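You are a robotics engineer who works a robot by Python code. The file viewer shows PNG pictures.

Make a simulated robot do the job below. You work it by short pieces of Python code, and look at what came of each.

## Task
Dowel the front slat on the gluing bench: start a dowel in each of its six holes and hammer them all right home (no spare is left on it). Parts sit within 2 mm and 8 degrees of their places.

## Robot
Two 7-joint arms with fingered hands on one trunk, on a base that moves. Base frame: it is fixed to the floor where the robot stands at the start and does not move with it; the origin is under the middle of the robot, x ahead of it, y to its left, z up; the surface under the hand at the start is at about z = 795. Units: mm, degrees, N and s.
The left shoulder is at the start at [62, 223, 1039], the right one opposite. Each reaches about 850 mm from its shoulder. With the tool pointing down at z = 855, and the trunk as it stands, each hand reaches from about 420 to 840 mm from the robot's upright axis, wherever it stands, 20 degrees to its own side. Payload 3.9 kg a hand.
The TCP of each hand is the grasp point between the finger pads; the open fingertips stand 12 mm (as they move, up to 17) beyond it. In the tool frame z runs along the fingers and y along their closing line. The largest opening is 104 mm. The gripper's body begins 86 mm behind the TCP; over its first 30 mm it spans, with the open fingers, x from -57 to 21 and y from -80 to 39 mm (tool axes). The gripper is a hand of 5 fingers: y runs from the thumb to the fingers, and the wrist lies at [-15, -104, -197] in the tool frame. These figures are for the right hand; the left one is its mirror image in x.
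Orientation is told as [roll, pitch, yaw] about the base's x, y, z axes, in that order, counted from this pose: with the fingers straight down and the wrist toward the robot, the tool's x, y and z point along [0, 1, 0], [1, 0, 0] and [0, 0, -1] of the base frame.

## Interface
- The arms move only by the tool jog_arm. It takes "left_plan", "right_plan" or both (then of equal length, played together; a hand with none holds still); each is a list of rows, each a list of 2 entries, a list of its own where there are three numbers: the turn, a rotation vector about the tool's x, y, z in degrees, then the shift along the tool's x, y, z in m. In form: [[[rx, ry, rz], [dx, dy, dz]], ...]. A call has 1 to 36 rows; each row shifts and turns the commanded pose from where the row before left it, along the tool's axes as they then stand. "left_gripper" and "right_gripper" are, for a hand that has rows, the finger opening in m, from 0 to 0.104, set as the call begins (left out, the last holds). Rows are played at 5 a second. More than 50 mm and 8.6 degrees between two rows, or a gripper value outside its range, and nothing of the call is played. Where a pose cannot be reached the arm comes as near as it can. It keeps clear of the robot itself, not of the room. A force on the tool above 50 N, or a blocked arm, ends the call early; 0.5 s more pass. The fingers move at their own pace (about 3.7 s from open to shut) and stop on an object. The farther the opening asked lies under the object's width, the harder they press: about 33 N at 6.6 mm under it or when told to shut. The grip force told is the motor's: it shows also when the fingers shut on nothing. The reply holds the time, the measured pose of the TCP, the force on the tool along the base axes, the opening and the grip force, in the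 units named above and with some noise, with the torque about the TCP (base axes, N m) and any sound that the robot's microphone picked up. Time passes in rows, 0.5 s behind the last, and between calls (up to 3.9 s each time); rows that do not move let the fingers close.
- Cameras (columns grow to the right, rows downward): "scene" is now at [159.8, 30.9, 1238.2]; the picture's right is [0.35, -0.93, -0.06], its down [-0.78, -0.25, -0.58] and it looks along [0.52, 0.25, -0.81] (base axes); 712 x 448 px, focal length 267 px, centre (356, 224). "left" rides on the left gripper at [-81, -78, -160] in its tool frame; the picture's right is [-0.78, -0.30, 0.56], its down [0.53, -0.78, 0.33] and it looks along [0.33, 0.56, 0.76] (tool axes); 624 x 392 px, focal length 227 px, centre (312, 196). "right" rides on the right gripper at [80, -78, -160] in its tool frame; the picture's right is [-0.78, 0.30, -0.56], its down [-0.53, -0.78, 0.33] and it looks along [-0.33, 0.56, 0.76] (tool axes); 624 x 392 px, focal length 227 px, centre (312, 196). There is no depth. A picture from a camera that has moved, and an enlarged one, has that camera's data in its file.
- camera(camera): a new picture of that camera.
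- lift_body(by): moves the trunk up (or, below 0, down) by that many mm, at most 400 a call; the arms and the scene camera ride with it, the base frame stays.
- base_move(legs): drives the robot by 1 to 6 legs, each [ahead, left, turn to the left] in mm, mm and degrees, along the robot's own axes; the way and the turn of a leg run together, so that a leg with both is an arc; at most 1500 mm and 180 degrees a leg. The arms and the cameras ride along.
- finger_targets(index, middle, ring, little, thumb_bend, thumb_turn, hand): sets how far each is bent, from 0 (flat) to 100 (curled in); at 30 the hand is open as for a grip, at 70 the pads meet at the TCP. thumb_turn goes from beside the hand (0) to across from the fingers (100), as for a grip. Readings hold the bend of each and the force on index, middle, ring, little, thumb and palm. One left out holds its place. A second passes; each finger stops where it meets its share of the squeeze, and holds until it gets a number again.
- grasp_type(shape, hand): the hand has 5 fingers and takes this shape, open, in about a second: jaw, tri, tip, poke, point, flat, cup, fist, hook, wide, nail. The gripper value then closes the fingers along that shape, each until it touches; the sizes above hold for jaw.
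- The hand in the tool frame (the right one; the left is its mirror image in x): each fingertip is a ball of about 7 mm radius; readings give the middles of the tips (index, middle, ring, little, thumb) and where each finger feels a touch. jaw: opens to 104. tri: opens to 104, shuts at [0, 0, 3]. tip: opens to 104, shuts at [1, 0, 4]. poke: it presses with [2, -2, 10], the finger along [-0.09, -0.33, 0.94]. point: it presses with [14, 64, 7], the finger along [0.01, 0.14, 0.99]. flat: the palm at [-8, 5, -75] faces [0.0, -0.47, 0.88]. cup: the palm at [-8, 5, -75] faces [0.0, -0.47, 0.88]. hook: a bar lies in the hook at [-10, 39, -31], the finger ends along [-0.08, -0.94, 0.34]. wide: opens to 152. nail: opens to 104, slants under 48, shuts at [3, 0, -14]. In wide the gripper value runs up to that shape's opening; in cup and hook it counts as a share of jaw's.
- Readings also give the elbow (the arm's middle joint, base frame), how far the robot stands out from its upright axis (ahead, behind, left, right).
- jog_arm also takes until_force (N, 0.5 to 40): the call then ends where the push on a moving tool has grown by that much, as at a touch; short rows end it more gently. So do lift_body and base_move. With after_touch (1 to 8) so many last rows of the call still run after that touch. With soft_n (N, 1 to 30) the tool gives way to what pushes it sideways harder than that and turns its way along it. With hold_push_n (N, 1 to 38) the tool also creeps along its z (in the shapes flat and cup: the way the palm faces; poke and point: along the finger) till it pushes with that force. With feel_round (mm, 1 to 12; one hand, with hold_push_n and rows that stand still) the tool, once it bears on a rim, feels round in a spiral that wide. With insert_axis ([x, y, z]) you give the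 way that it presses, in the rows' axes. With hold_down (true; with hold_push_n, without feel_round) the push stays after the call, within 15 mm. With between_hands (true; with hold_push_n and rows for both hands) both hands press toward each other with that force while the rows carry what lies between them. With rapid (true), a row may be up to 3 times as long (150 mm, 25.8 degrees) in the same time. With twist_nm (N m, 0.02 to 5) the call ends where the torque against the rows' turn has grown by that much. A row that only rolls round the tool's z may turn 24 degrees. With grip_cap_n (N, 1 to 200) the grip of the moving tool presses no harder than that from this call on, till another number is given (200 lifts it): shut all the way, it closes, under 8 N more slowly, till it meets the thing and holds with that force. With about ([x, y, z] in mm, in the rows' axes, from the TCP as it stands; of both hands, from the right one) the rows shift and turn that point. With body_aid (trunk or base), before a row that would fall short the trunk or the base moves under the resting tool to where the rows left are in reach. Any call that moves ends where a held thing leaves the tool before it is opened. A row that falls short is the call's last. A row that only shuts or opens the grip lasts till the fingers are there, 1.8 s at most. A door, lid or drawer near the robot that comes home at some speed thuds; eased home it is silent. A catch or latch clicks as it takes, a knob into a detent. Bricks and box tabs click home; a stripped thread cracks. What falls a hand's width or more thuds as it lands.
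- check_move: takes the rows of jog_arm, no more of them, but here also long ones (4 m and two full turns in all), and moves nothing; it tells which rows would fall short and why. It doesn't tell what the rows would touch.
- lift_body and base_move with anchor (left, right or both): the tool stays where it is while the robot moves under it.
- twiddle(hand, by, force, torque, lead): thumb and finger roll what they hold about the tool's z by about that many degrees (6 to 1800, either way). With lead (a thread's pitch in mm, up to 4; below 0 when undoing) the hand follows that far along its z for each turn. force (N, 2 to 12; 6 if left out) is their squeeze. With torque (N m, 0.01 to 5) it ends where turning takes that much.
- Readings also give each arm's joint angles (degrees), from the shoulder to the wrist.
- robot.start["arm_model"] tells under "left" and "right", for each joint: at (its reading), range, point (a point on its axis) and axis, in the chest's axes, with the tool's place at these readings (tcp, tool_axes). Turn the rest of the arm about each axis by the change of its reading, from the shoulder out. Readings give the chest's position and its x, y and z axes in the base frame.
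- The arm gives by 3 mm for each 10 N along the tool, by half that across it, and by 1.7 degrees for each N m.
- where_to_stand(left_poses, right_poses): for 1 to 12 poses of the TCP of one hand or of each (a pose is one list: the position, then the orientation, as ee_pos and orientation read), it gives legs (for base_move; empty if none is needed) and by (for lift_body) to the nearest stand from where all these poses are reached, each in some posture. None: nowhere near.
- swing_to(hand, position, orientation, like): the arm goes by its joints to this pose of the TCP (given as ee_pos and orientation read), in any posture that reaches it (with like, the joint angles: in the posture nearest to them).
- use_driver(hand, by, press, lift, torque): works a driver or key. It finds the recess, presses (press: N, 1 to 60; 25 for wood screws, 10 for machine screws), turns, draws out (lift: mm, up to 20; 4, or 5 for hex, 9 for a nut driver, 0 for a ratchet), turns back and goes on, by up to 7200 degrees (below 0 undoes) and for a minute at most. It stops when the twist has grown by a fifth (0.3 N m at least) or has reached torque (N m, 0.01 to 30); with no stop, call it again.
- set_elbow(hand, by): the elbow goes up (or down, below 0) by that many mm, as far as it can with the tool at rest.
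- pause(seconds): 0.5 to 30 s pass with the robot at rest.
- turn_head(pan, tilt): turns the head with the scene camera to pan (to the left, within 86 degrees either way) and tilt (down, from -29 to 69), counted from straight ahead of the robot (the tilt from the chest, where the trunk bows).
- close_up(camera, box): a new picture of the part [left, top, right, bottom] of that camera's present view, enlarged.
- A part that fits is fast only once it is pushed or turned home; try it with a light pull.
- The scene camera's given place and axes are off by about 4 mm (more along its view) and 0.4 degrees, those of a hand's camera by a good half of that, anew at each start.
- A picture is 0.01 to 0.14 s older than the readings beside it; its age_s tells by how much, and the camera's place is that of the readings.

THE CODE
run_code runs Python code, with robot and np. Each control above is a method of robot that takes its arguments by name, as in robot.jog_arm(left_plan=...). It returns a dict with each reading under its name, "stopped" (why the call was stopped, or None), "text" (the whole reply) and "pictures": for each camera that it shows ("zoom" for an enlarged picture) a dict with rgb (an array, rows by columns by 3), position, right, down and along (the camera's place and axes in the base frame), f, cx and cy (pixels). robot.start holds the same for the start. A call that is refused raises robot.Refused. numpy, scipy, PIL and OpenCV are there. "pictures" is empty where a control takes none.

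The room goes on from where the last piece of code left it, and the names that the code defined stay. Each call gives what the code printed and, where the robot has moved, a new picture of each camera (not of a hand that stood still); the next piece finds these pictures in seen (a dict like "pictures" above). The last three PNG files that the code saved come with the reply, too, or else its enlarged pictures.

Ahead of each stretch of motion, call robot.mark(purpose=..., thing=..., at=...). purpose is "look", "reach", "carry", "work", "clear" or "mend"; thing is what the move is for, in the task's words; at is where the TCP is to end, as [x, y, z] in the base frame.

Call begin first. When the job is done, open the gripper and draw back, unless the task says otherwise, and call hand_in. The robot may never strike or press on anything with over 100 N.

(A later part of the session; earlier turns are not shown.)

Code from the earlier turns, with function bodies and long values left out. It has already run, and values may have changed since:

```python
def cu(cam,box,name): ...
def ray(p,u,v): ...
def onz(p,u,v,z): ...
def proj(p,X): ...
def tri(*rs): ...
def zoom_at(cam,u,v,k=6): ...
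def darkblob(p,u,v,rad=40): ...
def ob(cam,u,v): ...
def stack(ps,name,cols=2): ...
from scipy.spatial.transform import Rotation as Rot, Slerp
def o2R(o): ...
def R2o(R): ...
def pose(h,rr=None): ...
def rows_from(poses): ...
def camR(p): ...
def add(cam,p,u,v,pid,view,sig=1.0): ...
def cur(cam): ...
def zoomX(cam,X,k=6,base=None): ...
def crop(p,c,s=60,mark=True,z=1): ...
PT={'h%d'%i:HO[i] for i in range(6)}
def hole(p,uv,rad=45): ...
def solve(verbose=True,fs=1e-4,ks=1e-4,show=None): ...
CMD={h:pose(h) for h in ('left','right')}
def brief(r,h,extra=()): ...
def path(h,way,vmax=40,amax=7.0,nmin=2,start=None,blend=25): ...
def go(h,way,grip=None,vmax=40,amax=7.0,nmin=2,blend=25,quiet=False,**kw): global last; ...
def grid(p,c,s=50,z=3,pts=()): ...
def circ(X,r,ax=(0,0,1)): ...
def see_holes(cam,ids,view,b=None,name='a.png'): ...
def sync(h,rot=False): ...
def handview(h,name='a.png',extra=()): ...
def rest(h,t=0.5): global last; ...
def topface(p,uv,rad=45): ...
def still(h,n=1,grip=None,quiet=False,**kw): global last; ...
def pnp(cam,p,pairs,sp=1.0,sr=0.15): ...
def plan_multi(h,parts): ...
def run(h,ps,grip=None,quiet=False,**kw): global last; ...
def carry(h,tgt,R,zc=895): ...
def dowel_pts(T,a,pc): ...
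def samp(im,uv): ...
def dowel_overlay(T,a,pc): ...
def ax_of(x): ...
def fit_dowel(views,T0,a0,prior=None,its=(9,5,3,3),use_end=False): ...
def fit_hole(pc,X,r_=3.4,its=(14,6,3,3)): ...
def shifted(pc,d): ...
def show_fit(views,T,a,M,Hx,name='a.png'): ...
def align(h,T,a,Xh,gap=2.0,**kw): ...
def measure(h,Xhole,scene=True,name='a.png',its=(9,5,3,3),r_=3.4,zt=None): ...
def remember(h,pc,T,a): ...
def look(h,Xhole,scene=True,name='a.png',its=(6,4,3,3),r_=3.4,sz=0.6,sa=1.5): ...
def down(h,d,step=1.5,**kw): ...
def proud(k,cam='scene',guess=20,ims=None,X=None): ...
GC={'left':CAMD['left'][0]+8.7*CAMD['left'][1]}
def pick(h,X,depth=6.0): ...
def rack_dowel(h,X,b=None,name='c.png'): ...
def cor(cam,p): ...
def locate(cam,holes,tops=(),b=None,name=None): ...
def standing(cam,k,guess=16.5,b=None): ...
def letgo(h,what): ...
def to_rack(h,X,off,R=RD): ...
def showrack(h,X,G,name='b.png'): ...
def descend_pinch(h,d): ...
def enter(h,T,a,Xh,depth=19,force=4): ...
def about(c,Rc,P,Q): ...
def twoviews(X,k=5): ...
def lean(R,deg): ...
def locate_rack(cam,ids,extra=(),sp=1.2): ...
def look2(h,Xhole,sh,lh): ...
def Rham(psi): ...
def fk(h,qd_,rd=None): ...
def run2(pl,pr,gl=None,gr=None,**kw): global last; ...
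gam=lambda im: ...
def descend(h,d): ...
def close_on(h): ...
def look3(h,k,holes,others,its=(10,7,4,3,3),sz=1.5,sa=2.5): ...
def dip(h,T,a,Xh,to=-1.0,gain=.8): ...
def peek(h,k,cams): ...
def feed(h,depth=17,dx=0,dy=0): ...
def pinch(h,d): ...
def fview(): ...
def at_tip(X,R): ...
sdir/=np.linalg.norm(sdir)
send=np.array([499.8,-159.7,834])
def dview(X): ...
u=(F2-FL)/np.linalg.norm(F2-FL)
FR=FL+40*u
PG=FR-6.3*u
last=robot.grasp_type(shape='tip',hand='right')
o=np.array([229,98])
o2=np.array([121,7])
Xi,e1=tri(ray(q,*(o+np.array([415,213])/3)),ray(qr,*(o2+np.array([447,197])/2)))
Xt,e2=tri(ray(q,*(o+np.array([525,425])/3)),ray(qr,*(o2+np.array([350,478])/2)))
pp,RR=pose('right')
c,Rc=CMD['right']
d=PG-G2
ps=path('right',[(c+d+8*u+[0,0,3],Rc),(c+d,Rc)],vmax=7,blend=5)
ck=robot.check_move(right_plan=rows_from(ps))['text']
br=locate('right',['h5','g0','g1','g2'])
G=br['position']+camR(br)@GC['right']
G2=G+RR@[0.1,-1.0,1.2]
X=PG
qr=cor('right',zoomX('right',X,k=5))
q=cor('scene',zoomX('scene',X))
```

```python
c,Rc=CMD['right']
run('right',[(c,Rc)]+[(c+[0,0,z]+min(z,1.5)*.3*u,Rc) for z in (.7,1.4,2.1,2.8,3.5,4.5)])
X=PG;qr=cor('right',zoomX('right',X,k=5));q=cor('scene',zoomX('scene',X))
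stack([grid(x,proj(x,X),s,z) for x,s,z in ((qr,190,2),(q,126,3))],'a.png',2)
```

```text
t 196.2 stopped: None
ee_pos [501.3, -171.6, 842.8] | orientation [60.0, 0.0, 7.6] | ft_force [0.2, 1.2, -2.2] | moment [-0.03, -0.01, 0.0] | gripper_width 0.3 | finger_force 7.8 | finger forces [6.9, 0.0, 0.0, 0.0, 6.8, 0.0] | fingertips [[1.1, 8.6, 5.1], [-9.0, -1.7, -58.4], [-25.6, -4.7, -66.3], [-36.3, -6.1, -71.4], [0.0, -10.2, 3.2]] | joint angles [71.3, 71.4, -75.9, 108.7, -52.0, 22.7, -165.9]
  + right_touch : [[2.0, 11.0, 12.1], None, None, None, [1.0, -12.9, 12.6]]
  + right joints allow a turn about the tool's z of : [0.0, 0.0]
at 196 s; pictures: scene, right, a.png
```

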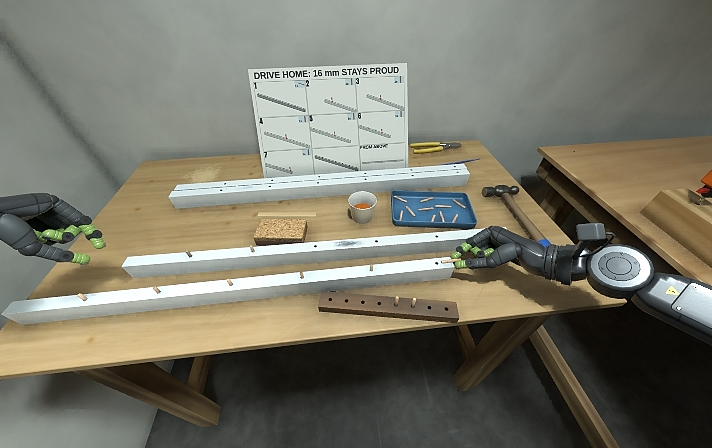

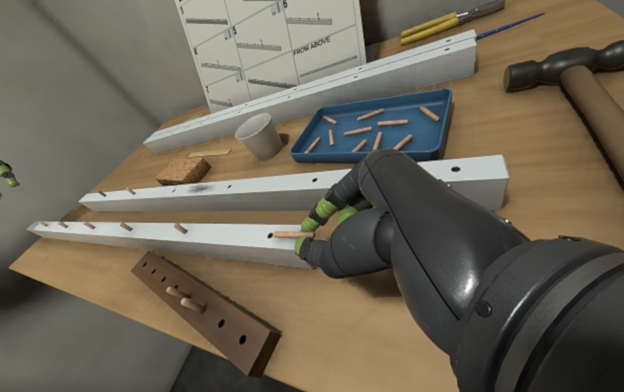

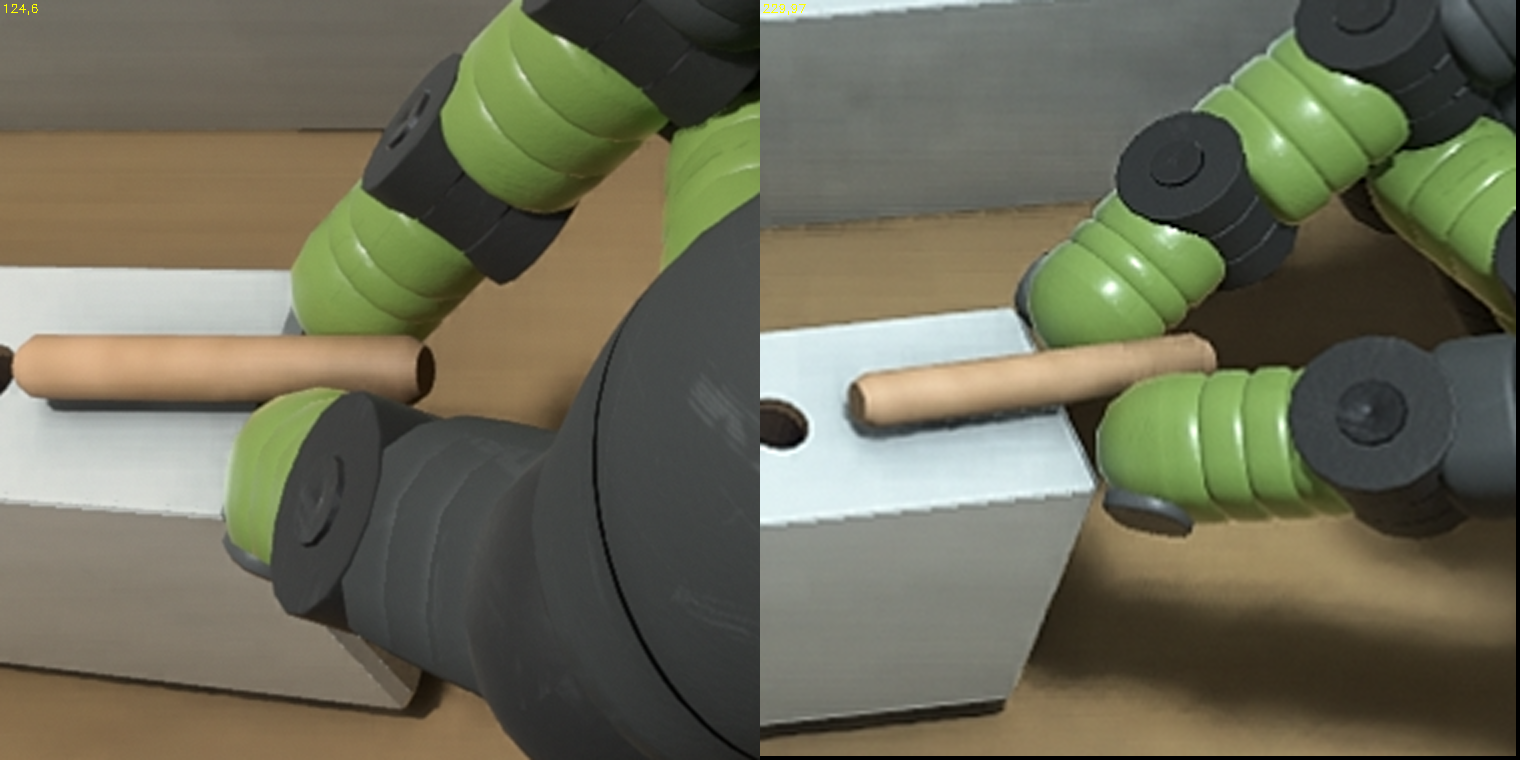

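```python
c,Rc=CMD['right']
run('right',[(c,Rc)]+[(c+[0,0,-z],Rc) for z in (1.2,2.4,3.4,4.0)],quiet=True)
still('right',1,grip=0,grip_cap_n=1.5)
c,Rc=CMD['right']
run('right',[(c,Rc)]+[(c-s*Rc[:,2],Rc) for s in (.7,1.4,2.1,2.8)])
X=PG;qr=cor('right',zoomX('right',X,k=5));q=cor('scene',zoomX('scene',X))
stack([grid(x,proj(x,X),s,z) for x,s,z in ((qr,190,2),(q,126,3))],'a.png',2)
```

```text
t 197.7 stopped: None
ee_pos [501.4, -170.6, 839.7] | orientation [60.0, 0.0, 7.6] | ft_force [0.0, -0.2, -2.4] | moment [-0.06, -0.01, -0.03] | gripper_width 1.2 | finger_force 2.4 | finger forces [3.4, 0.0, 0.0, 0.0, 3.4, 0.1] | fingertips [[1.1, 8.6, 5.1], [-9.1, -3.2, -57.2], [-24.7, -4.2, -64.3], [-37.4, -6.2, -68.6], [-0.7, -9.8, 3.1]] | joint angles [70.9, 71.2, -75.8, 108.5, -51.8, 22.5, -166.4]
  + left_mean force : [0.34, -0.03, -0.56]
  + right_mean force : [0.09, -0.57, -2.23]
  + right_touch : [[1.5, 11.4, 12.4], None, None, None, [0.8, -11.7, 10.8]]
  + right joints allow a turn about the tool's z of : [0.0, 0.0]
t 199.0 stopped: None
ee_pos [501.8, -174.0, 840.8] | orientation [60.0, -0.1, 7.6] | ft_force [-0.1, -0.9, 0.5] | moment [0.02, -0.04, -0.05] | gripper_width 1.5 | finger_force 1.1 | finger forces [1.9, 0.1, 0.1, 0.0, 2.0, 0.0] | fingertips [[2.4, 8.5, 4.2], [-9.3, -3.7, -50.8], [-25.0, -7.6, -58.3], [-35.7, -8.0, -64.3], [-0.6, -8.6, 3.0]] | joint angles [70.6, 71.4, -75.2, 108.2, -51.0, 23.1, -167.1]
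  + right_touch : [[1.2, 3.4, 4.9], None, None, None, [0.5, -2.9, 3.0]]
  + right joints allow a turn about the tool's z of : [0.0, 0.0]
at 199 s; pictures: scene, a.png
```

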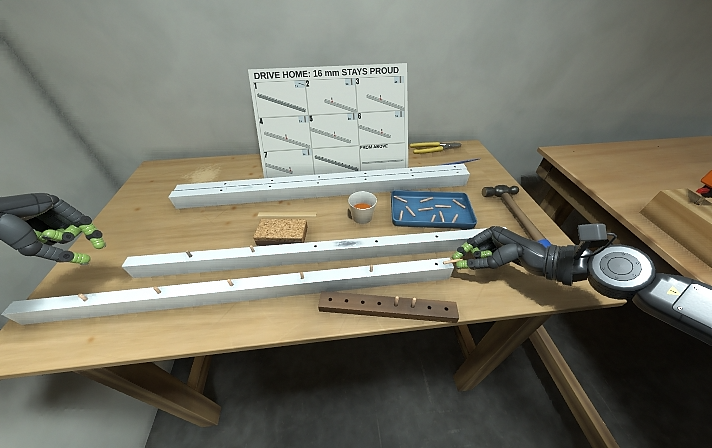

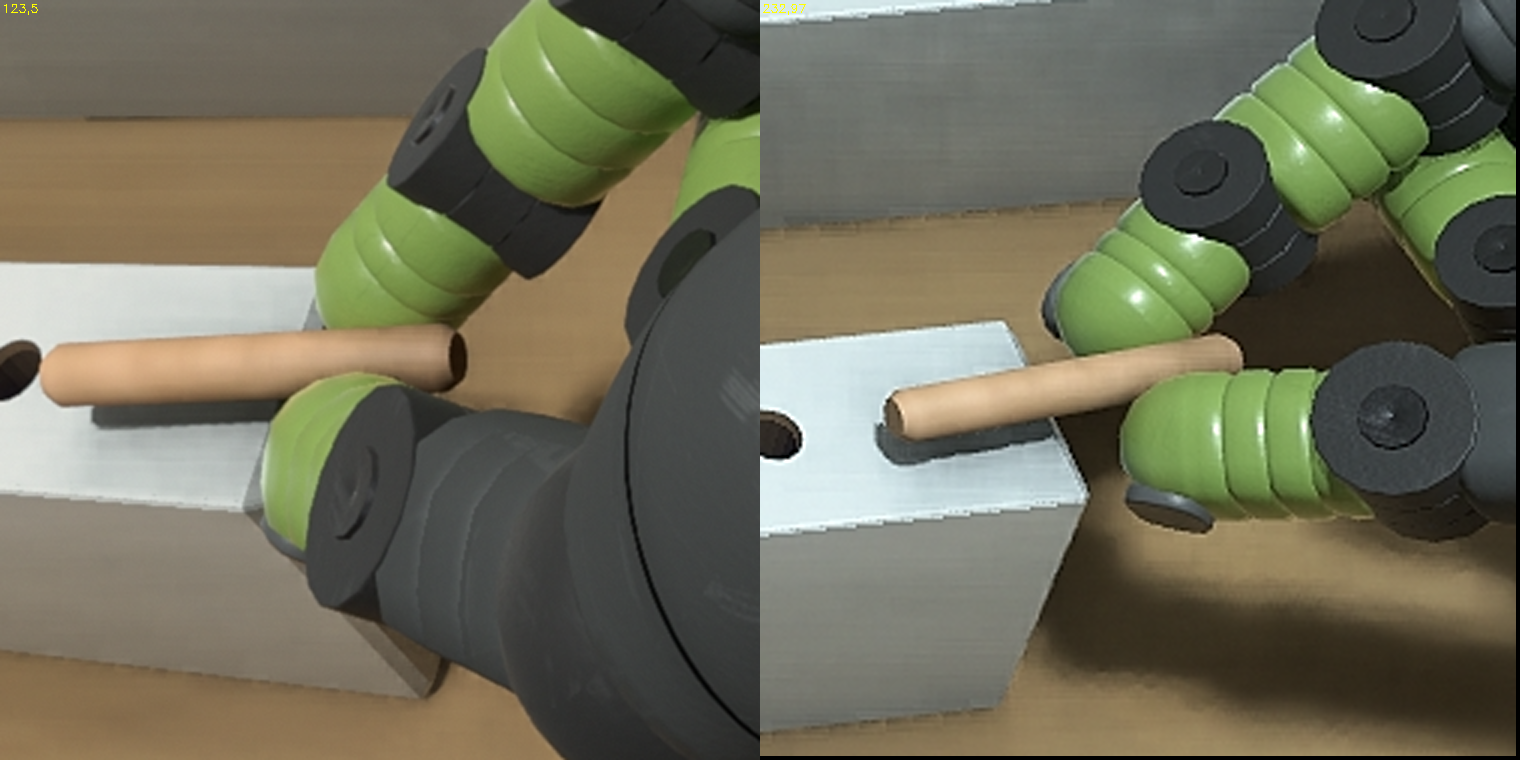

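```python
still('right',1,grip=0,grip_cap_n=7)
br=locate('right',['g0','g1','g2','g3']);locate('scene',['g0','g1','g2'])
qr2=cor('right',zoomX('right',PG-12*u));q2=cor('scene',zoomX('scene',PG-12*u))
T0,e=tri(ray(q,*(np.array([232,97])+np.array([475,356])/3)),ray(qr,*(np.array([123,5])+np.array([458,358])/2)))
B0,e2=tri(ray(q,*(np.array([232,97])+np.array([134,416])/3)),ray(qr,*(np.array([123,5])+np.array([52,375])/2)));print(T0,B0,e,e2,np.linalg.norm(T0-B0))
def fit_any(views,T0,a0,**kw):
    Q=Rot.align_vectors([[0,0,-1]],[a0])[0].as_matrix();vs=[]
    for v in views:
        w=dict(v);w['position']=Q@(v['position']-T0)
        for k in ('right','down','along'): w[k]=Q@v[k]
        vs.append(w)
    T,a,M,sd=fit_dowel(vs,np.zeros(3),np.array([0,0,-1.]),**kw);return Q.T@T+T0,Q.T@a,M,sd
T,a,M,sd=fit_any([qr2,q2],T0,(B0-T0)/np.linalg.norm(B0-T0),its=(8,5,3,3),use_end=True,prior=lambda T,a:T/1.5)
print(T,a);show_fit([qr2,q2],T,a,M,None)
q3=cor('scene',zoomX('scene',PT['h5']));X5,n,_=fit_hole(q3,PT['h5']);print('hole 5 now',X5,n,X5-PT['h5'])
```

```text
t 199.7 stopped: None
ee_pos [501.9, -173.9, 840.8] | orientation [60.0, -0.1, 7.6] | ft_force [-0.2, -0.7, 0.0] | moment [-0.03, 0.0, 0.03] | gripper_width 2.1 | finger_force 0.1 | finger forces [0.0, 0.0, 0.0, 0.0, 0.1, 0.1] | fingertips [[1.7, 4.9, 3.0], [-9.1, -3.6, -54.4], [-25.6, -6.8, -61.0], [-35.8, -6.5, -67.3], [-0.5, -5.0, 2.2]] | joint angles [70.6, 71.3, -75.2, 108.2, -51.1, 23.1, -167.1]
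  + left_mean force : [0.03, 0.24, -0.01]
  + right_mean force : [-0.1, -0.23, 0.25]
  + right joints allow a turn about the tool's z of : [0.0, 0.0]
located 4 [-0.28 -1.52 -0.04 -0.03  0.16  0.01] max res px 0.3
located 3 [-0.02  0.02  0.05  0.   -0.01 -0.01] max res px 0.2
[ 503.04 -179.64  841.09] [ 492.63 -140.96  841.76] [np.float64(0.6), np.float64(0.6)] [np.float64(0.6), np.float64(0.6)] 40.06234801678316
[ 502.64 -181.24  840.19] [-0.26  0.96  0.13]
hole 5 now [ 494.91 -129.88  833.98] 40 [ 0.18 -0.34  0.  ]
at 200 s; pictures: scene, a.png
```

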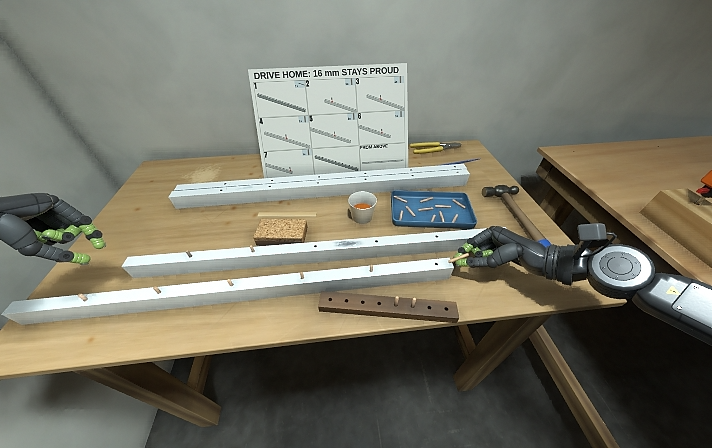

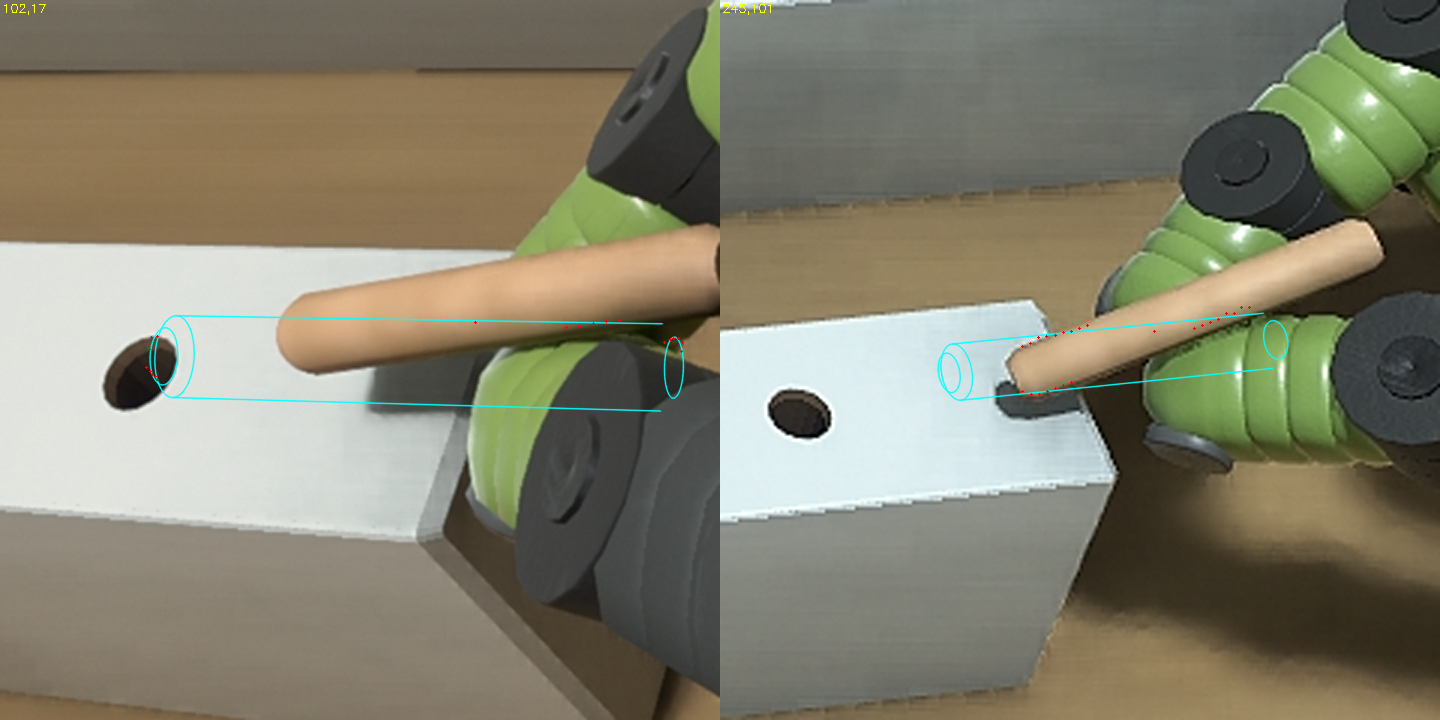

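```python
b=cur('scene');br_=cur('right');stack([b,br_],'a.png',1)
qr2=cor('right',zoomX('right',PG,k=4));q2=cor('scene',zoomX('scene',PG))
stack([grid(qr2,proj(qr2,PG),190,2),grid(q2,proj(q2,PG),126,3)],'b.png',2)
```

```text
at 200 s; pictures: a.png, b.png
```

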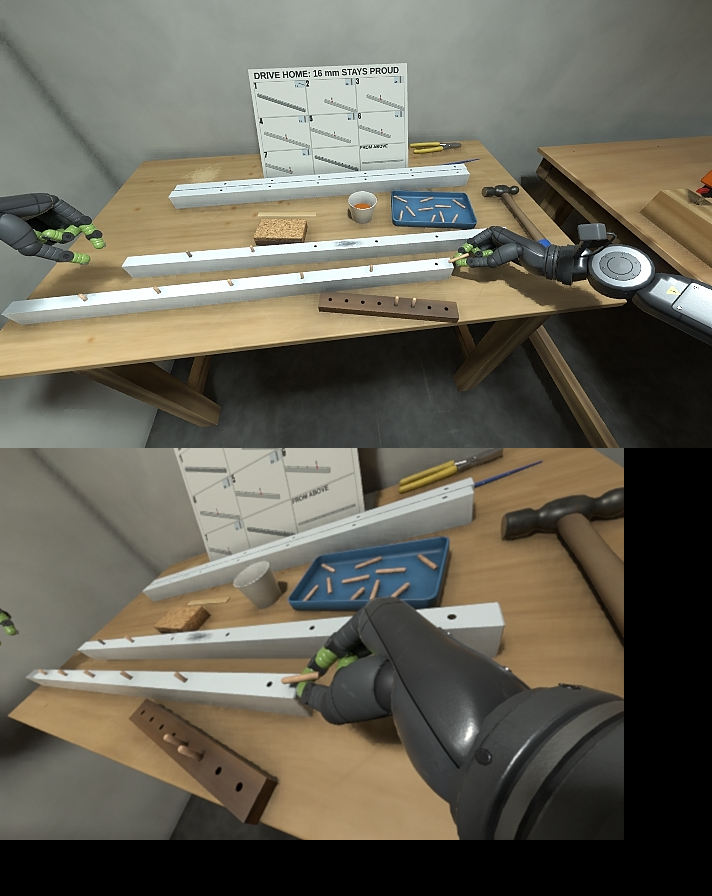

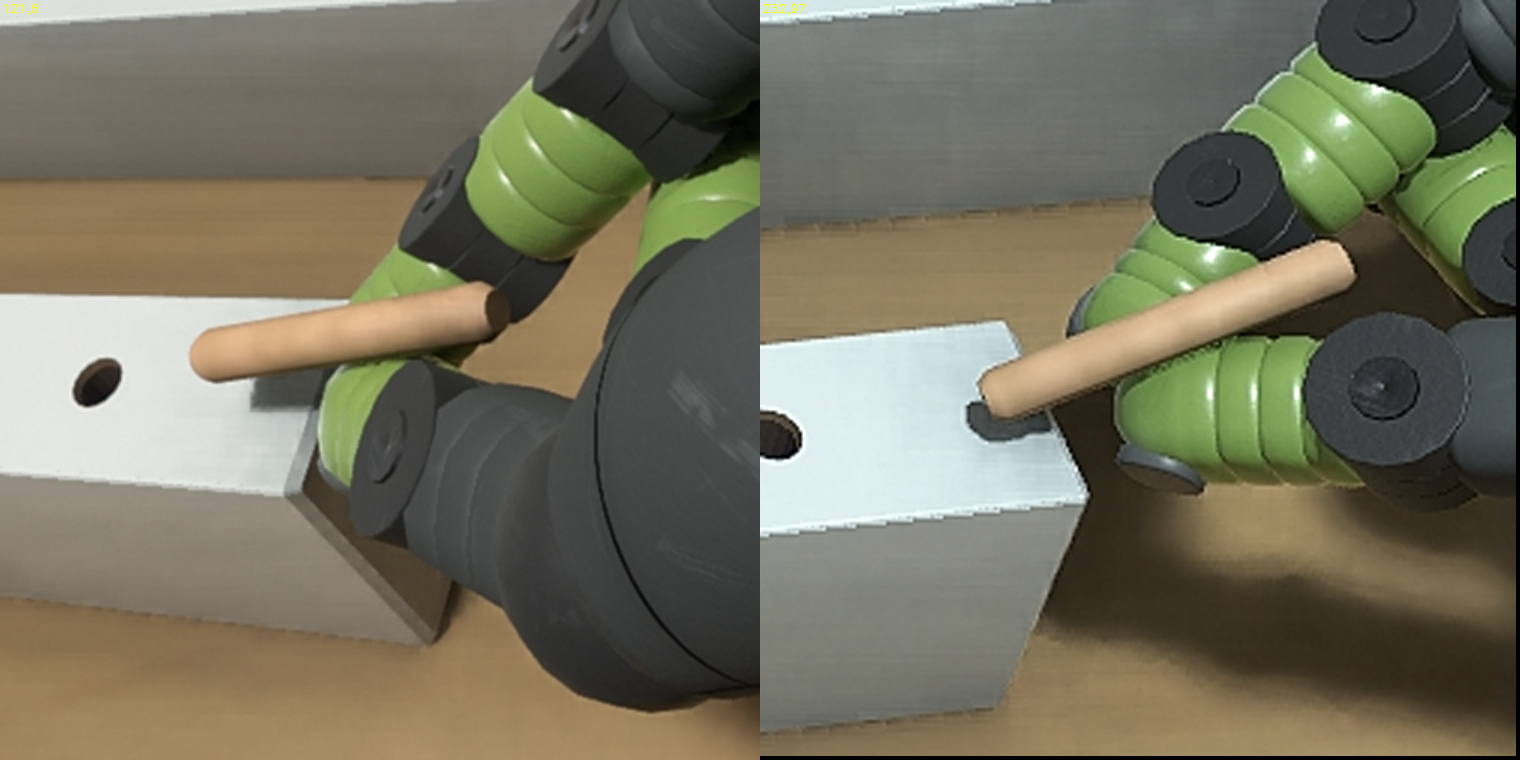

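```python
br=cur('right');bs=cur('scene')
X=np.array([500,-170,847.])
zr=zoomX('right',X,4,base=br);zs=zoomX('scene',X,6,base=bs)
stack([br,bs],'a.png',2);stack([zr,zs],'b.png',2)
print(last['text'])
```

```text
time_s: 199.7
left_ee_pos: [414.8, 440.5, 939.9]
left_orientation: [-25.5, -0.2, 0.0]
left_ft_force: [-0.2, -0.4, 0.3]
left_mean force: [0.03, 0.24, -0.01]
left_moment: [0.01, 0.0, 0.01]
left_gripper_width: 15.5
left_finger_force: 0.0
left_shape: tip
left_bend: [63.0, 93.0, 95.0, 96.0, 63.0, 100.0]
left_finger forces: [0.1, 0.0, 0.0, 0.0, 0.0, 0.1]
left_fingertips: [[-0.4, 13.9, 4.3], [8.8, -3.9, -47.7], [25.4, -7.0, -55.7], [36.0, -7.7, -62.3], [0.8, -15.4, 1.6]]
left_joint angles: [81.7, 103.2, -61.9, 107.0, 116.6, -58.3, 9.6]
left_elbow: [9.9, 545.4, 1069.2]
right_ee_pos: [501.9, -173.9, 840.8]
right_orientation: [60.0, -0.1, 7.6]
right_ft_force: [-0.2, -0.7, 0.0]
right_mean force: [-0.1, -0.23, 0.25]
right_moment: [-0.03, 0.0, 0.03]
right_gripper_width: 2.1
right_finger_force: 0.1
right_shape: tip
right_bend: [71.0, 98.0, 99.0, 100.0, 72.0, 100.0]
right_finger forces: [0.0, 0.0, 0.0, 0.0, 0.1, 0.1]
right_fingertips: [[1.7, 4.9, 3.0], [-9.1, -3.6, -54.4], [-25.6, -6.8, -61.0], [-35.8, -6.5, -67.3], [-0.5, -5.0, 2.2]]
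right_joint angles: [70.6, 71.3, -75.2, 108.2, -51.1, 23.1, -167.1]
right_elbow: [171.7, -527.1, 984.6]
right joints allow a turn about the tool's z of: [0.0, 0.0]
trunk travel left (down, up): [-165.0, 226.0]
robot x, y, heading: [-0.7, 0.4, 0.3]
stands out: [555.0, 427.0, 607.0, 597.0]
chest position: [22.9, 0.4, 1046.5]
chest axes: [[0.9834, -0.0001, -0.1813], [0.0, 1.0, -0.0006], [0.1813, 0.0006, 0.9834]]
head pan, tilt: [2.9, 33.9]
at 200 s; pictures: a.png, b.png
```

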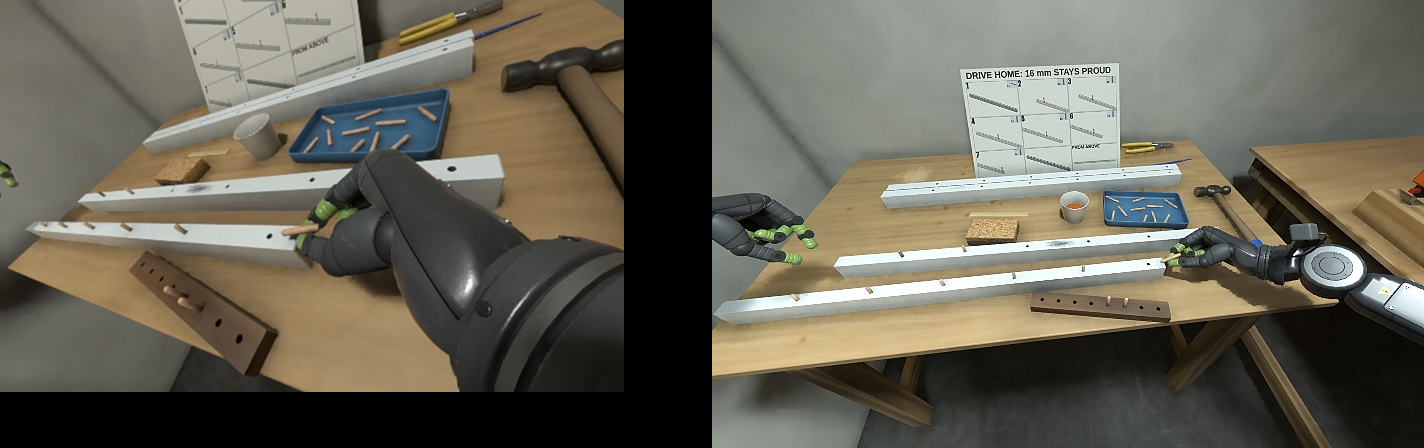

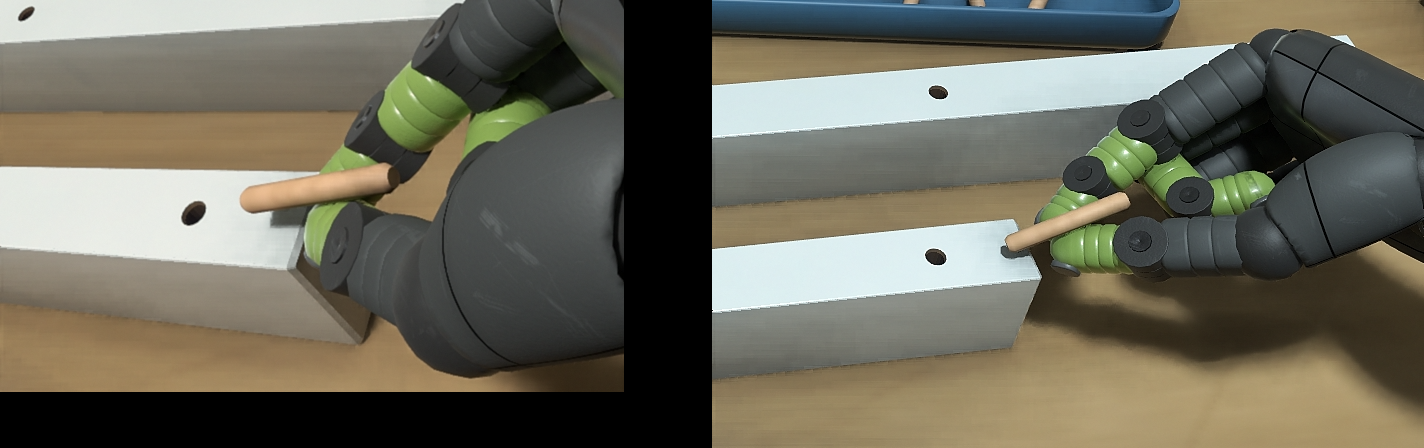

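```python
bcr=locate('right',['h5','g0','g1','g2','g3'],b=br)
bcs=locate('scene',['h5','g0','g1','g2'],b=bs)
pr=cor('right',zr);ps_=cor('scene',zs)
```

```text
located 5 [-0.58 -1.17  0.62 -0.09  0.26  0.07] max res px 1.4
located 4 [ 0.05  0.11 -0.14  0.01 -0.01  0.01] max res px 0.6
at 200 s; pictures: 936_zoom.png, 937_zoom.png, 938_zoom.png
```

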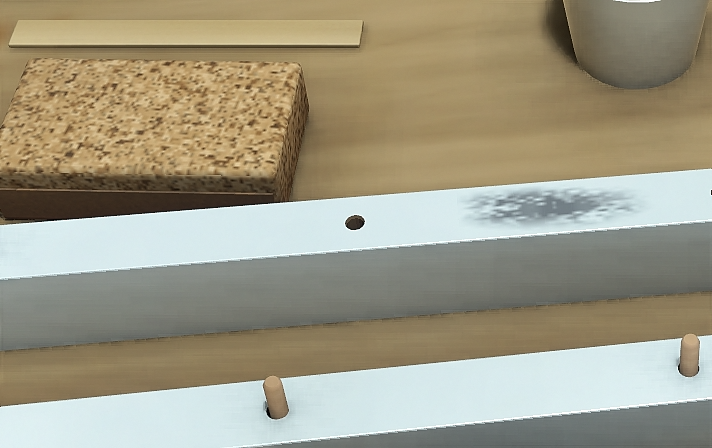

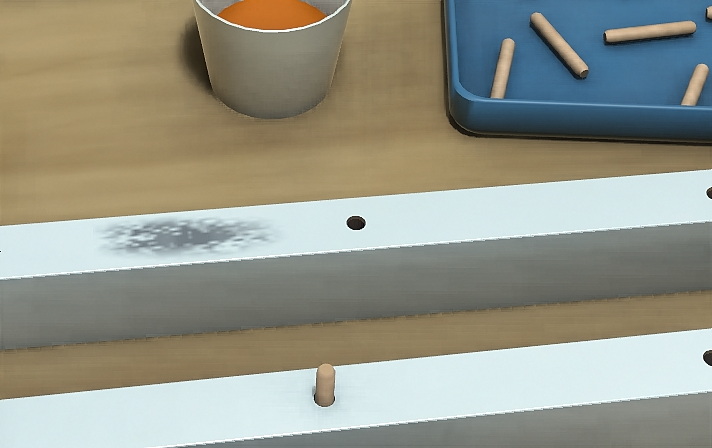

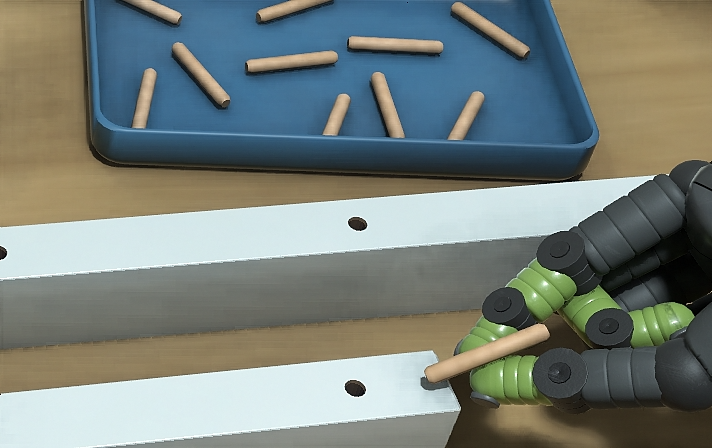

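```python
A,ra=tri(ray(pr,244,201),ray(ps_,1009-712,245))
B,rb=tri(ray(pr,394,177),ray(ps_,1127-712,198))
print(A,ra,B,rb,np.linalg.norm(B-A))
a0=(A-B)/np.linalg.norm(A-B)
T,a,M,sd=fit_any([pr,ps_],B,a0,use_end=True,its=(6,4,3,3))
print(T,T+40*a,a,sd)
show_fit([pr,ps_],T,a,M,None)
G=bcr['position']+camR(bcr)@GC['right'];print('G',G)
p,R=pose('right');print(p,R)
print(R.T@(T-G),R.T@(T+40*a-G))
```

```text
[ 495.6  -151.17  842.87] [np.float64(1.4), np.float64(1.4)] [ 506.2  -189.33  852.18] [np.float64(1.1), np.float64(1.1)] 40.683421012715264
[ 505.65 -189.11  851.07] [ 497.19 -150.85  843.06] [-0.21  0.96 -0.2 ] [0.26 0.2  0.2  0.17 0.16]
G [ 502.59 -173.16  840.2 ]
[ 501.9 -173.9  840.8] [[-0.07  0.99 -0.11]
 [ 0.5   0.13  0.86]
 [ 0.87  0.   -0.5 ]]
[  1.31   0.94 -19.48] [13.9  -2.39 18.34]
at 200 s; pictures: a.png
```

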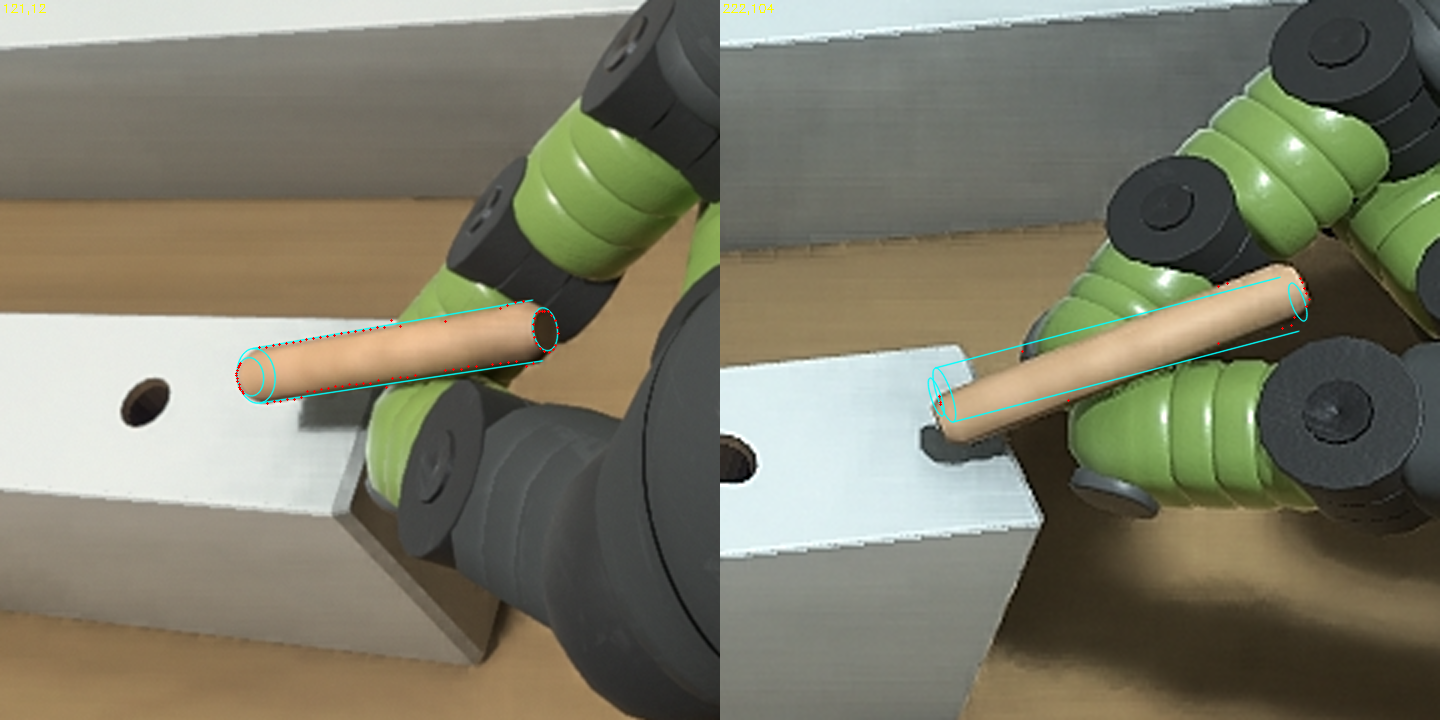

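```python
print({k:v for k,v in zr.items() if k in('age_s',)},{k:v for k,v in zs.items() if k in('age_s',)})
robot.mark(purpose='mend',thing='dowel that slipped out of the pinch',at=[501.9,-173.9,840.8])
rest('right',0.5)
br=cur('right');bs=cur('scene')
zr=zoomX('right',X,4,base=br);zs=zoomX('scene',X,6,base=bs)
stack([zr,zs],'b.png',2)
```

```text
{'age_s': 0.134} {'age_s': 0.108}
t 200.3 stopped: None
ee_pos [501.9, -173.9, 840.9] | orientation [60.0, -0.1, 7.6] | ft_force [0.6, 0.3, 0.0] | moment [0.01, 0.01, 0.03] | gripper_width 0.0 | finger_force 7.5 | finger forces [0.1, 0.1, 0.0, 0.0, 0.0, 0.1] | fingertips [[1.5, 4.1, 2.9], [-9.4, -4.3, -48.6], [-24.8, -7.3, -57.1], [-36.4, -8.4, -63.7], [-0.5, -5.0, 2.2]] | joint angles [70.6, 71.3, -75.2, 108.2, -51.1, 23.1, -167.1]
  + left_mean force : [-0.3, 0.13, -0.12]
  + right_mean force : [-0.26, 0.18, 0.32]
at 200 s; pictures: scene, b.png
```

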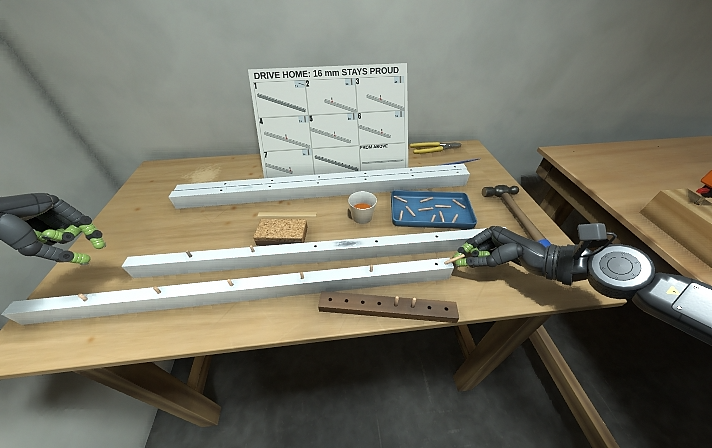

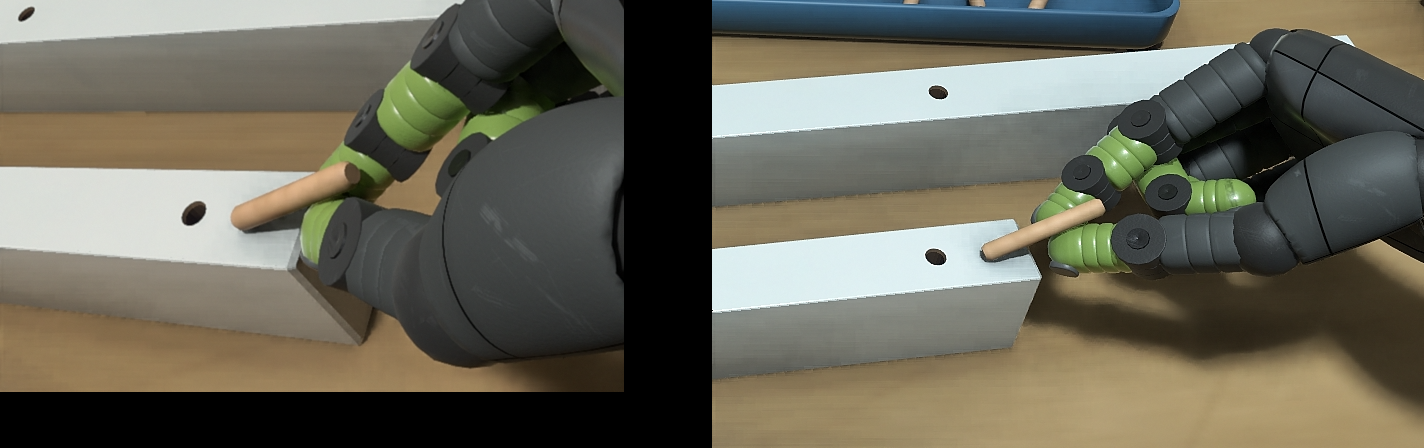

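```python
bcr=locate('right',['h5','g0','g1','g2','g3'],b=br)
bcs=locate('scene',['h5','g0','g1','g2'],b=bs)
pr=cor('right',zr);ps_=cor('scene',zs)
A,ra=tri(ray(pr,237,219),ray(ps_,987-712,252))
B,rb=tri(ray(pr,353,173),ray(ps_,1101-712,207))
print(A,ra,B,rb,np.linalg.norm(B-A))
a0=(A-B)/np.linalg.norm(A-B)
T,a,M,sd=fit_any([pr,ps_],B,a0,use_end=True,its=(6,4,3,3))
print(T,T+40*a,a,sd)
show_fit([pr,ps_],T,a,M,None)
G=bcr['position']+camR(bcr)@GC['right'];print('G',G)
p,R=pose('right')
print(R.T@(T-G),R.T@(T+40*a-G))
print(sdir,send)
```

```text
located 5 [-0.69 -1.24  0.67 -0.09  0.26  0.06] max res px 1.4
located 4 [ 0.04  0.11 -0.13  0.01 -0.01  0.01] max res px 0.6
[ 494.95 -145.66  837.22] [np.float64(0.2), np.float64(0.2)] [ 504.17 -180.36  851.69] [np.float64(0.3), np.float64(0.3)] 38.71229436263299
[ 504.06 -180.6   852.36] [ 495.6  -145.18  835.82] [-0.21  0.89 -0.41] [0.09 0.07 0.06 0.14 0.11]
G [ 502.59 -173.11  840.25]
[  6.67   0.49 -12.65] [10.47 -3.24 26.99]
[ 0.17 -0.99  0.  ] [ 499.8 -159.7  834. ]
at 200 s; pictures: a.png
```

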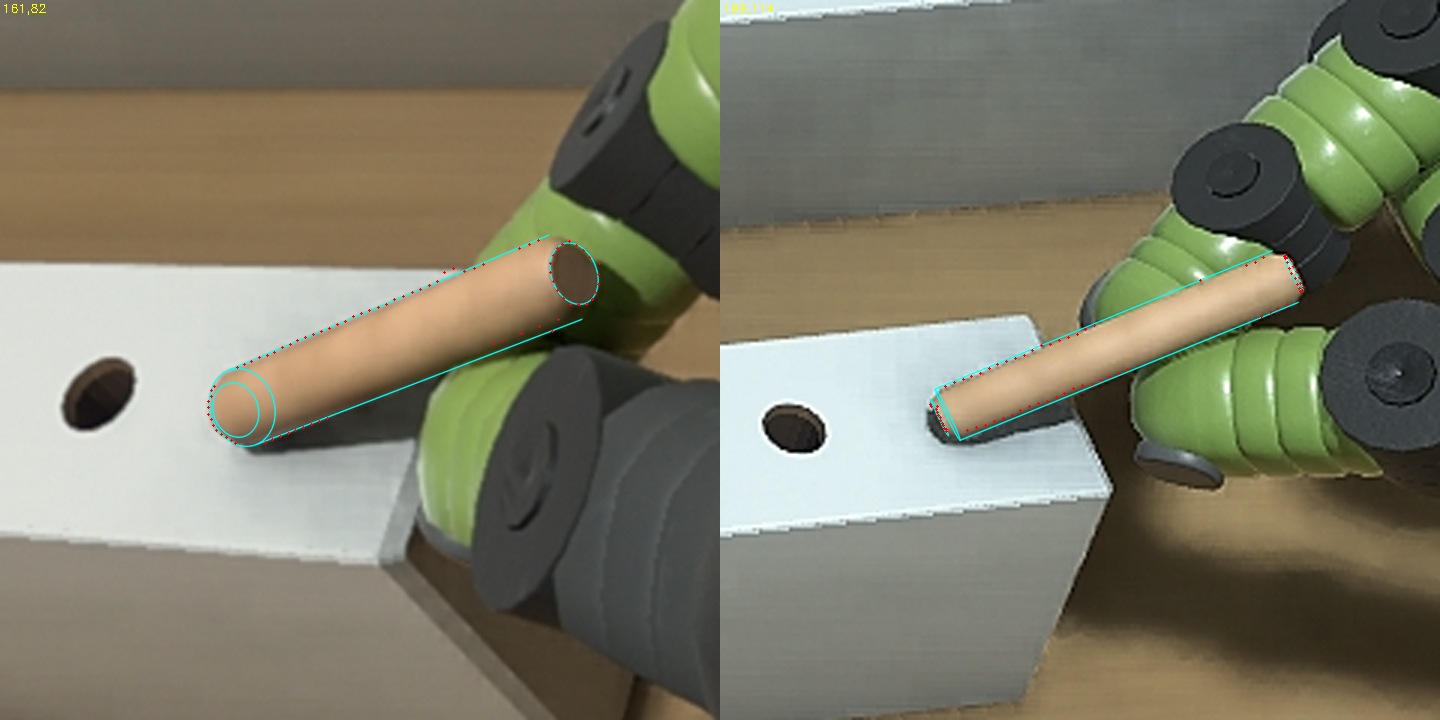

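```python
Xh5,_,_=fit_hole(pr,PT['h5'],its=(8,5,3,3));print(Xh5,fit_hole(ps_,PT['h5'],its=(8,5,3,3))[0],PT['h5'])
foot=T+40*a
def adir(head,th):
    head=np.radians(head);th=np.radians(th)
    return np.array([-np.sin(head)*np.cos(th),np.cos(head)*np.cos(th),-np.sin(th)])
def angs(a): return np.degrees(np.arctan2(-a[0],a[1])),np.degrees(np.arcsin(-a[2]))
def Qof(h0,t0,h1,t1):
    return (Rot.from_euler('z',h1,degrees=True)*Rot.from_euler('x',-(t1-t0),degrees=True)*Rot.from_euler('z',-h0,degrees=True)).as_matrix()
h0_,t0_=angs(a);d=Xh5-foot;h1_=np.degrees(np.arctan2(-d[0],d[1]));print(h0_,t0_,h1_,d)
c,Rc=CMD['right'];print(c,R2o(Rc))
piv=c+foot-p
ps=[(piv+Qof(h0_,t0_,h0_+(h1_-h0_)*s,t0_+11*s)@(c-piv),Qof(h0_,t0_,h0_+(h1_-h0_)*s,t0_+11*s)@Rc) for s in np.linspace(0,1,7)]
c1,R1=ps[-1];dd=np.array([d[0],d[1],0])
ps2=[(c1+dd*s,R1) for s in np.linspace(0,1,5)[1:]]
c2=c1+dd;piv2=piv+dd
ps3=[(piv2+Qof(h1_,0,h1_,t)@(c2-piv2),Qof(h1_,0,h1_,t)@R1) for t in np.linspace(0,55,10)[1:]]
print(robot.check_move(right_plan=rows_from(ps+ps2+ps3))['text'])
for q in (ps[-1],ps2[-1],ps3[-1]): print(q[0],R2o(q[1]))
```

```text
[ 494.83 -129.81  833.98] [ 494.8  -129.77  833.98] [ 494.73 -129.55  833.98]
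13.440227455734798 24.4210177347586 2.8652319754509508 [-0.77 15.37 -1.85]
[ 501.4  -173.35  842.43] [60.    0.    7.46]
every row is in reach
right fingertips at the last pose, as now bent (base frame): [[499.0, -135.0, 861.0], [485.0, -141.0, 913.0], [481.0, -156.0, 922.0], [480.0, -166.0, 929.0], [489.0, -137.0, 862.0]]
[ 495.95 -172.51  847.95] [49.06 -1.14 -3.  ]
[ 495.18 -157.14  847.95] [49.06 -1.14 -3.  ]
[ 494.15 -136.6   866.28] [-5.88 -5.46  0.43]
at 200 s; pictures: scene
```

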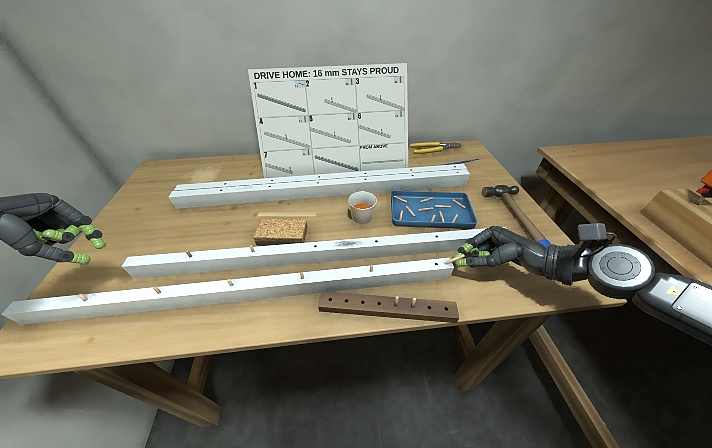

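```python
robot.mark(purpose='mend',thing='slipped dowel, guide it into the last hole',at=[494.2,-136.6,865])
run('right',ps)
def see(T0,a0,its=(12,7,4,3,3)):
    global br,bs,pr,ps_,bcr,G,T,a,foot,Xh5
    br=cur('right');bs=cur('scene')
    bcr=locate('right',['g0','g1','g2','g3'],b=br)
    pr=cor('right',zoomX('right',T0+25*a0,4,base=br));ps_=cor('scene',zoomX('scene',T0+25*a0,6,base=bs))
    T,a,M,sd=fit_any([pr,ps_],T0,a0,use_end=True,its=its)
    G=bcr['position']+camR(bcr)@GC['right'];foot=T+40*a;R=pose('right')[1]
    print('top',T,'foot',foot,'angles',angs(a),'sd',sd,'G',G,'\n in tool',R.T@(T-G),R.T@(foot-G))
    show_fit([pr,ps_],T,a,M,Xh5)
a1=adir(h1_,t0_+11)
see(foot-40*a1,a1)
```

```text
t 202.0 stopped: None
ee_pos [496.3, -172.8, 847.0] | orientation [48.8, -1.1, -3.0] | ft_force [0.1, -0.2, -0.4] | moment [-0.01, 0.03, 0.01] | gripper_width 0.0 | finger_force 7.9 | finger forces [0.0, 0.0, 0.0, 0.1, 0.1, 0.0] | fingertips [[1.7, 5.0, 4.4], [-8.2, -2.3, -58.6], [-24.6, -4.5, -66.5], [-37.1, -6.2, -69.1], [-0.5, -5.0, 2.2]] | joint angles [88.6, 74.6, -91.8, 121.4, -113.7, 22.1, -102.4]
  + right joints allow a turn about the tool's z of : [360.0, -10.0]
located 3 [-0.23 -1.58 -0.66 -0.07  0.06  0.02] max res px 0.5
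top [ 496.48 -176.1   856.6 ] foot [ 495.   -142.52  834.92] angles (np.float64(2.5335272620838807), np.float64(32.82632188827778)) sd [0.1  0.1  0.1  0.13 0.13] G [ 496.9  -173.05  845.83] 
 in tool [ 6.09 -0.05 -9.4 ] [11.86 -3.71 30.01]
at 202 s; pictures: scene, right, a.png
```

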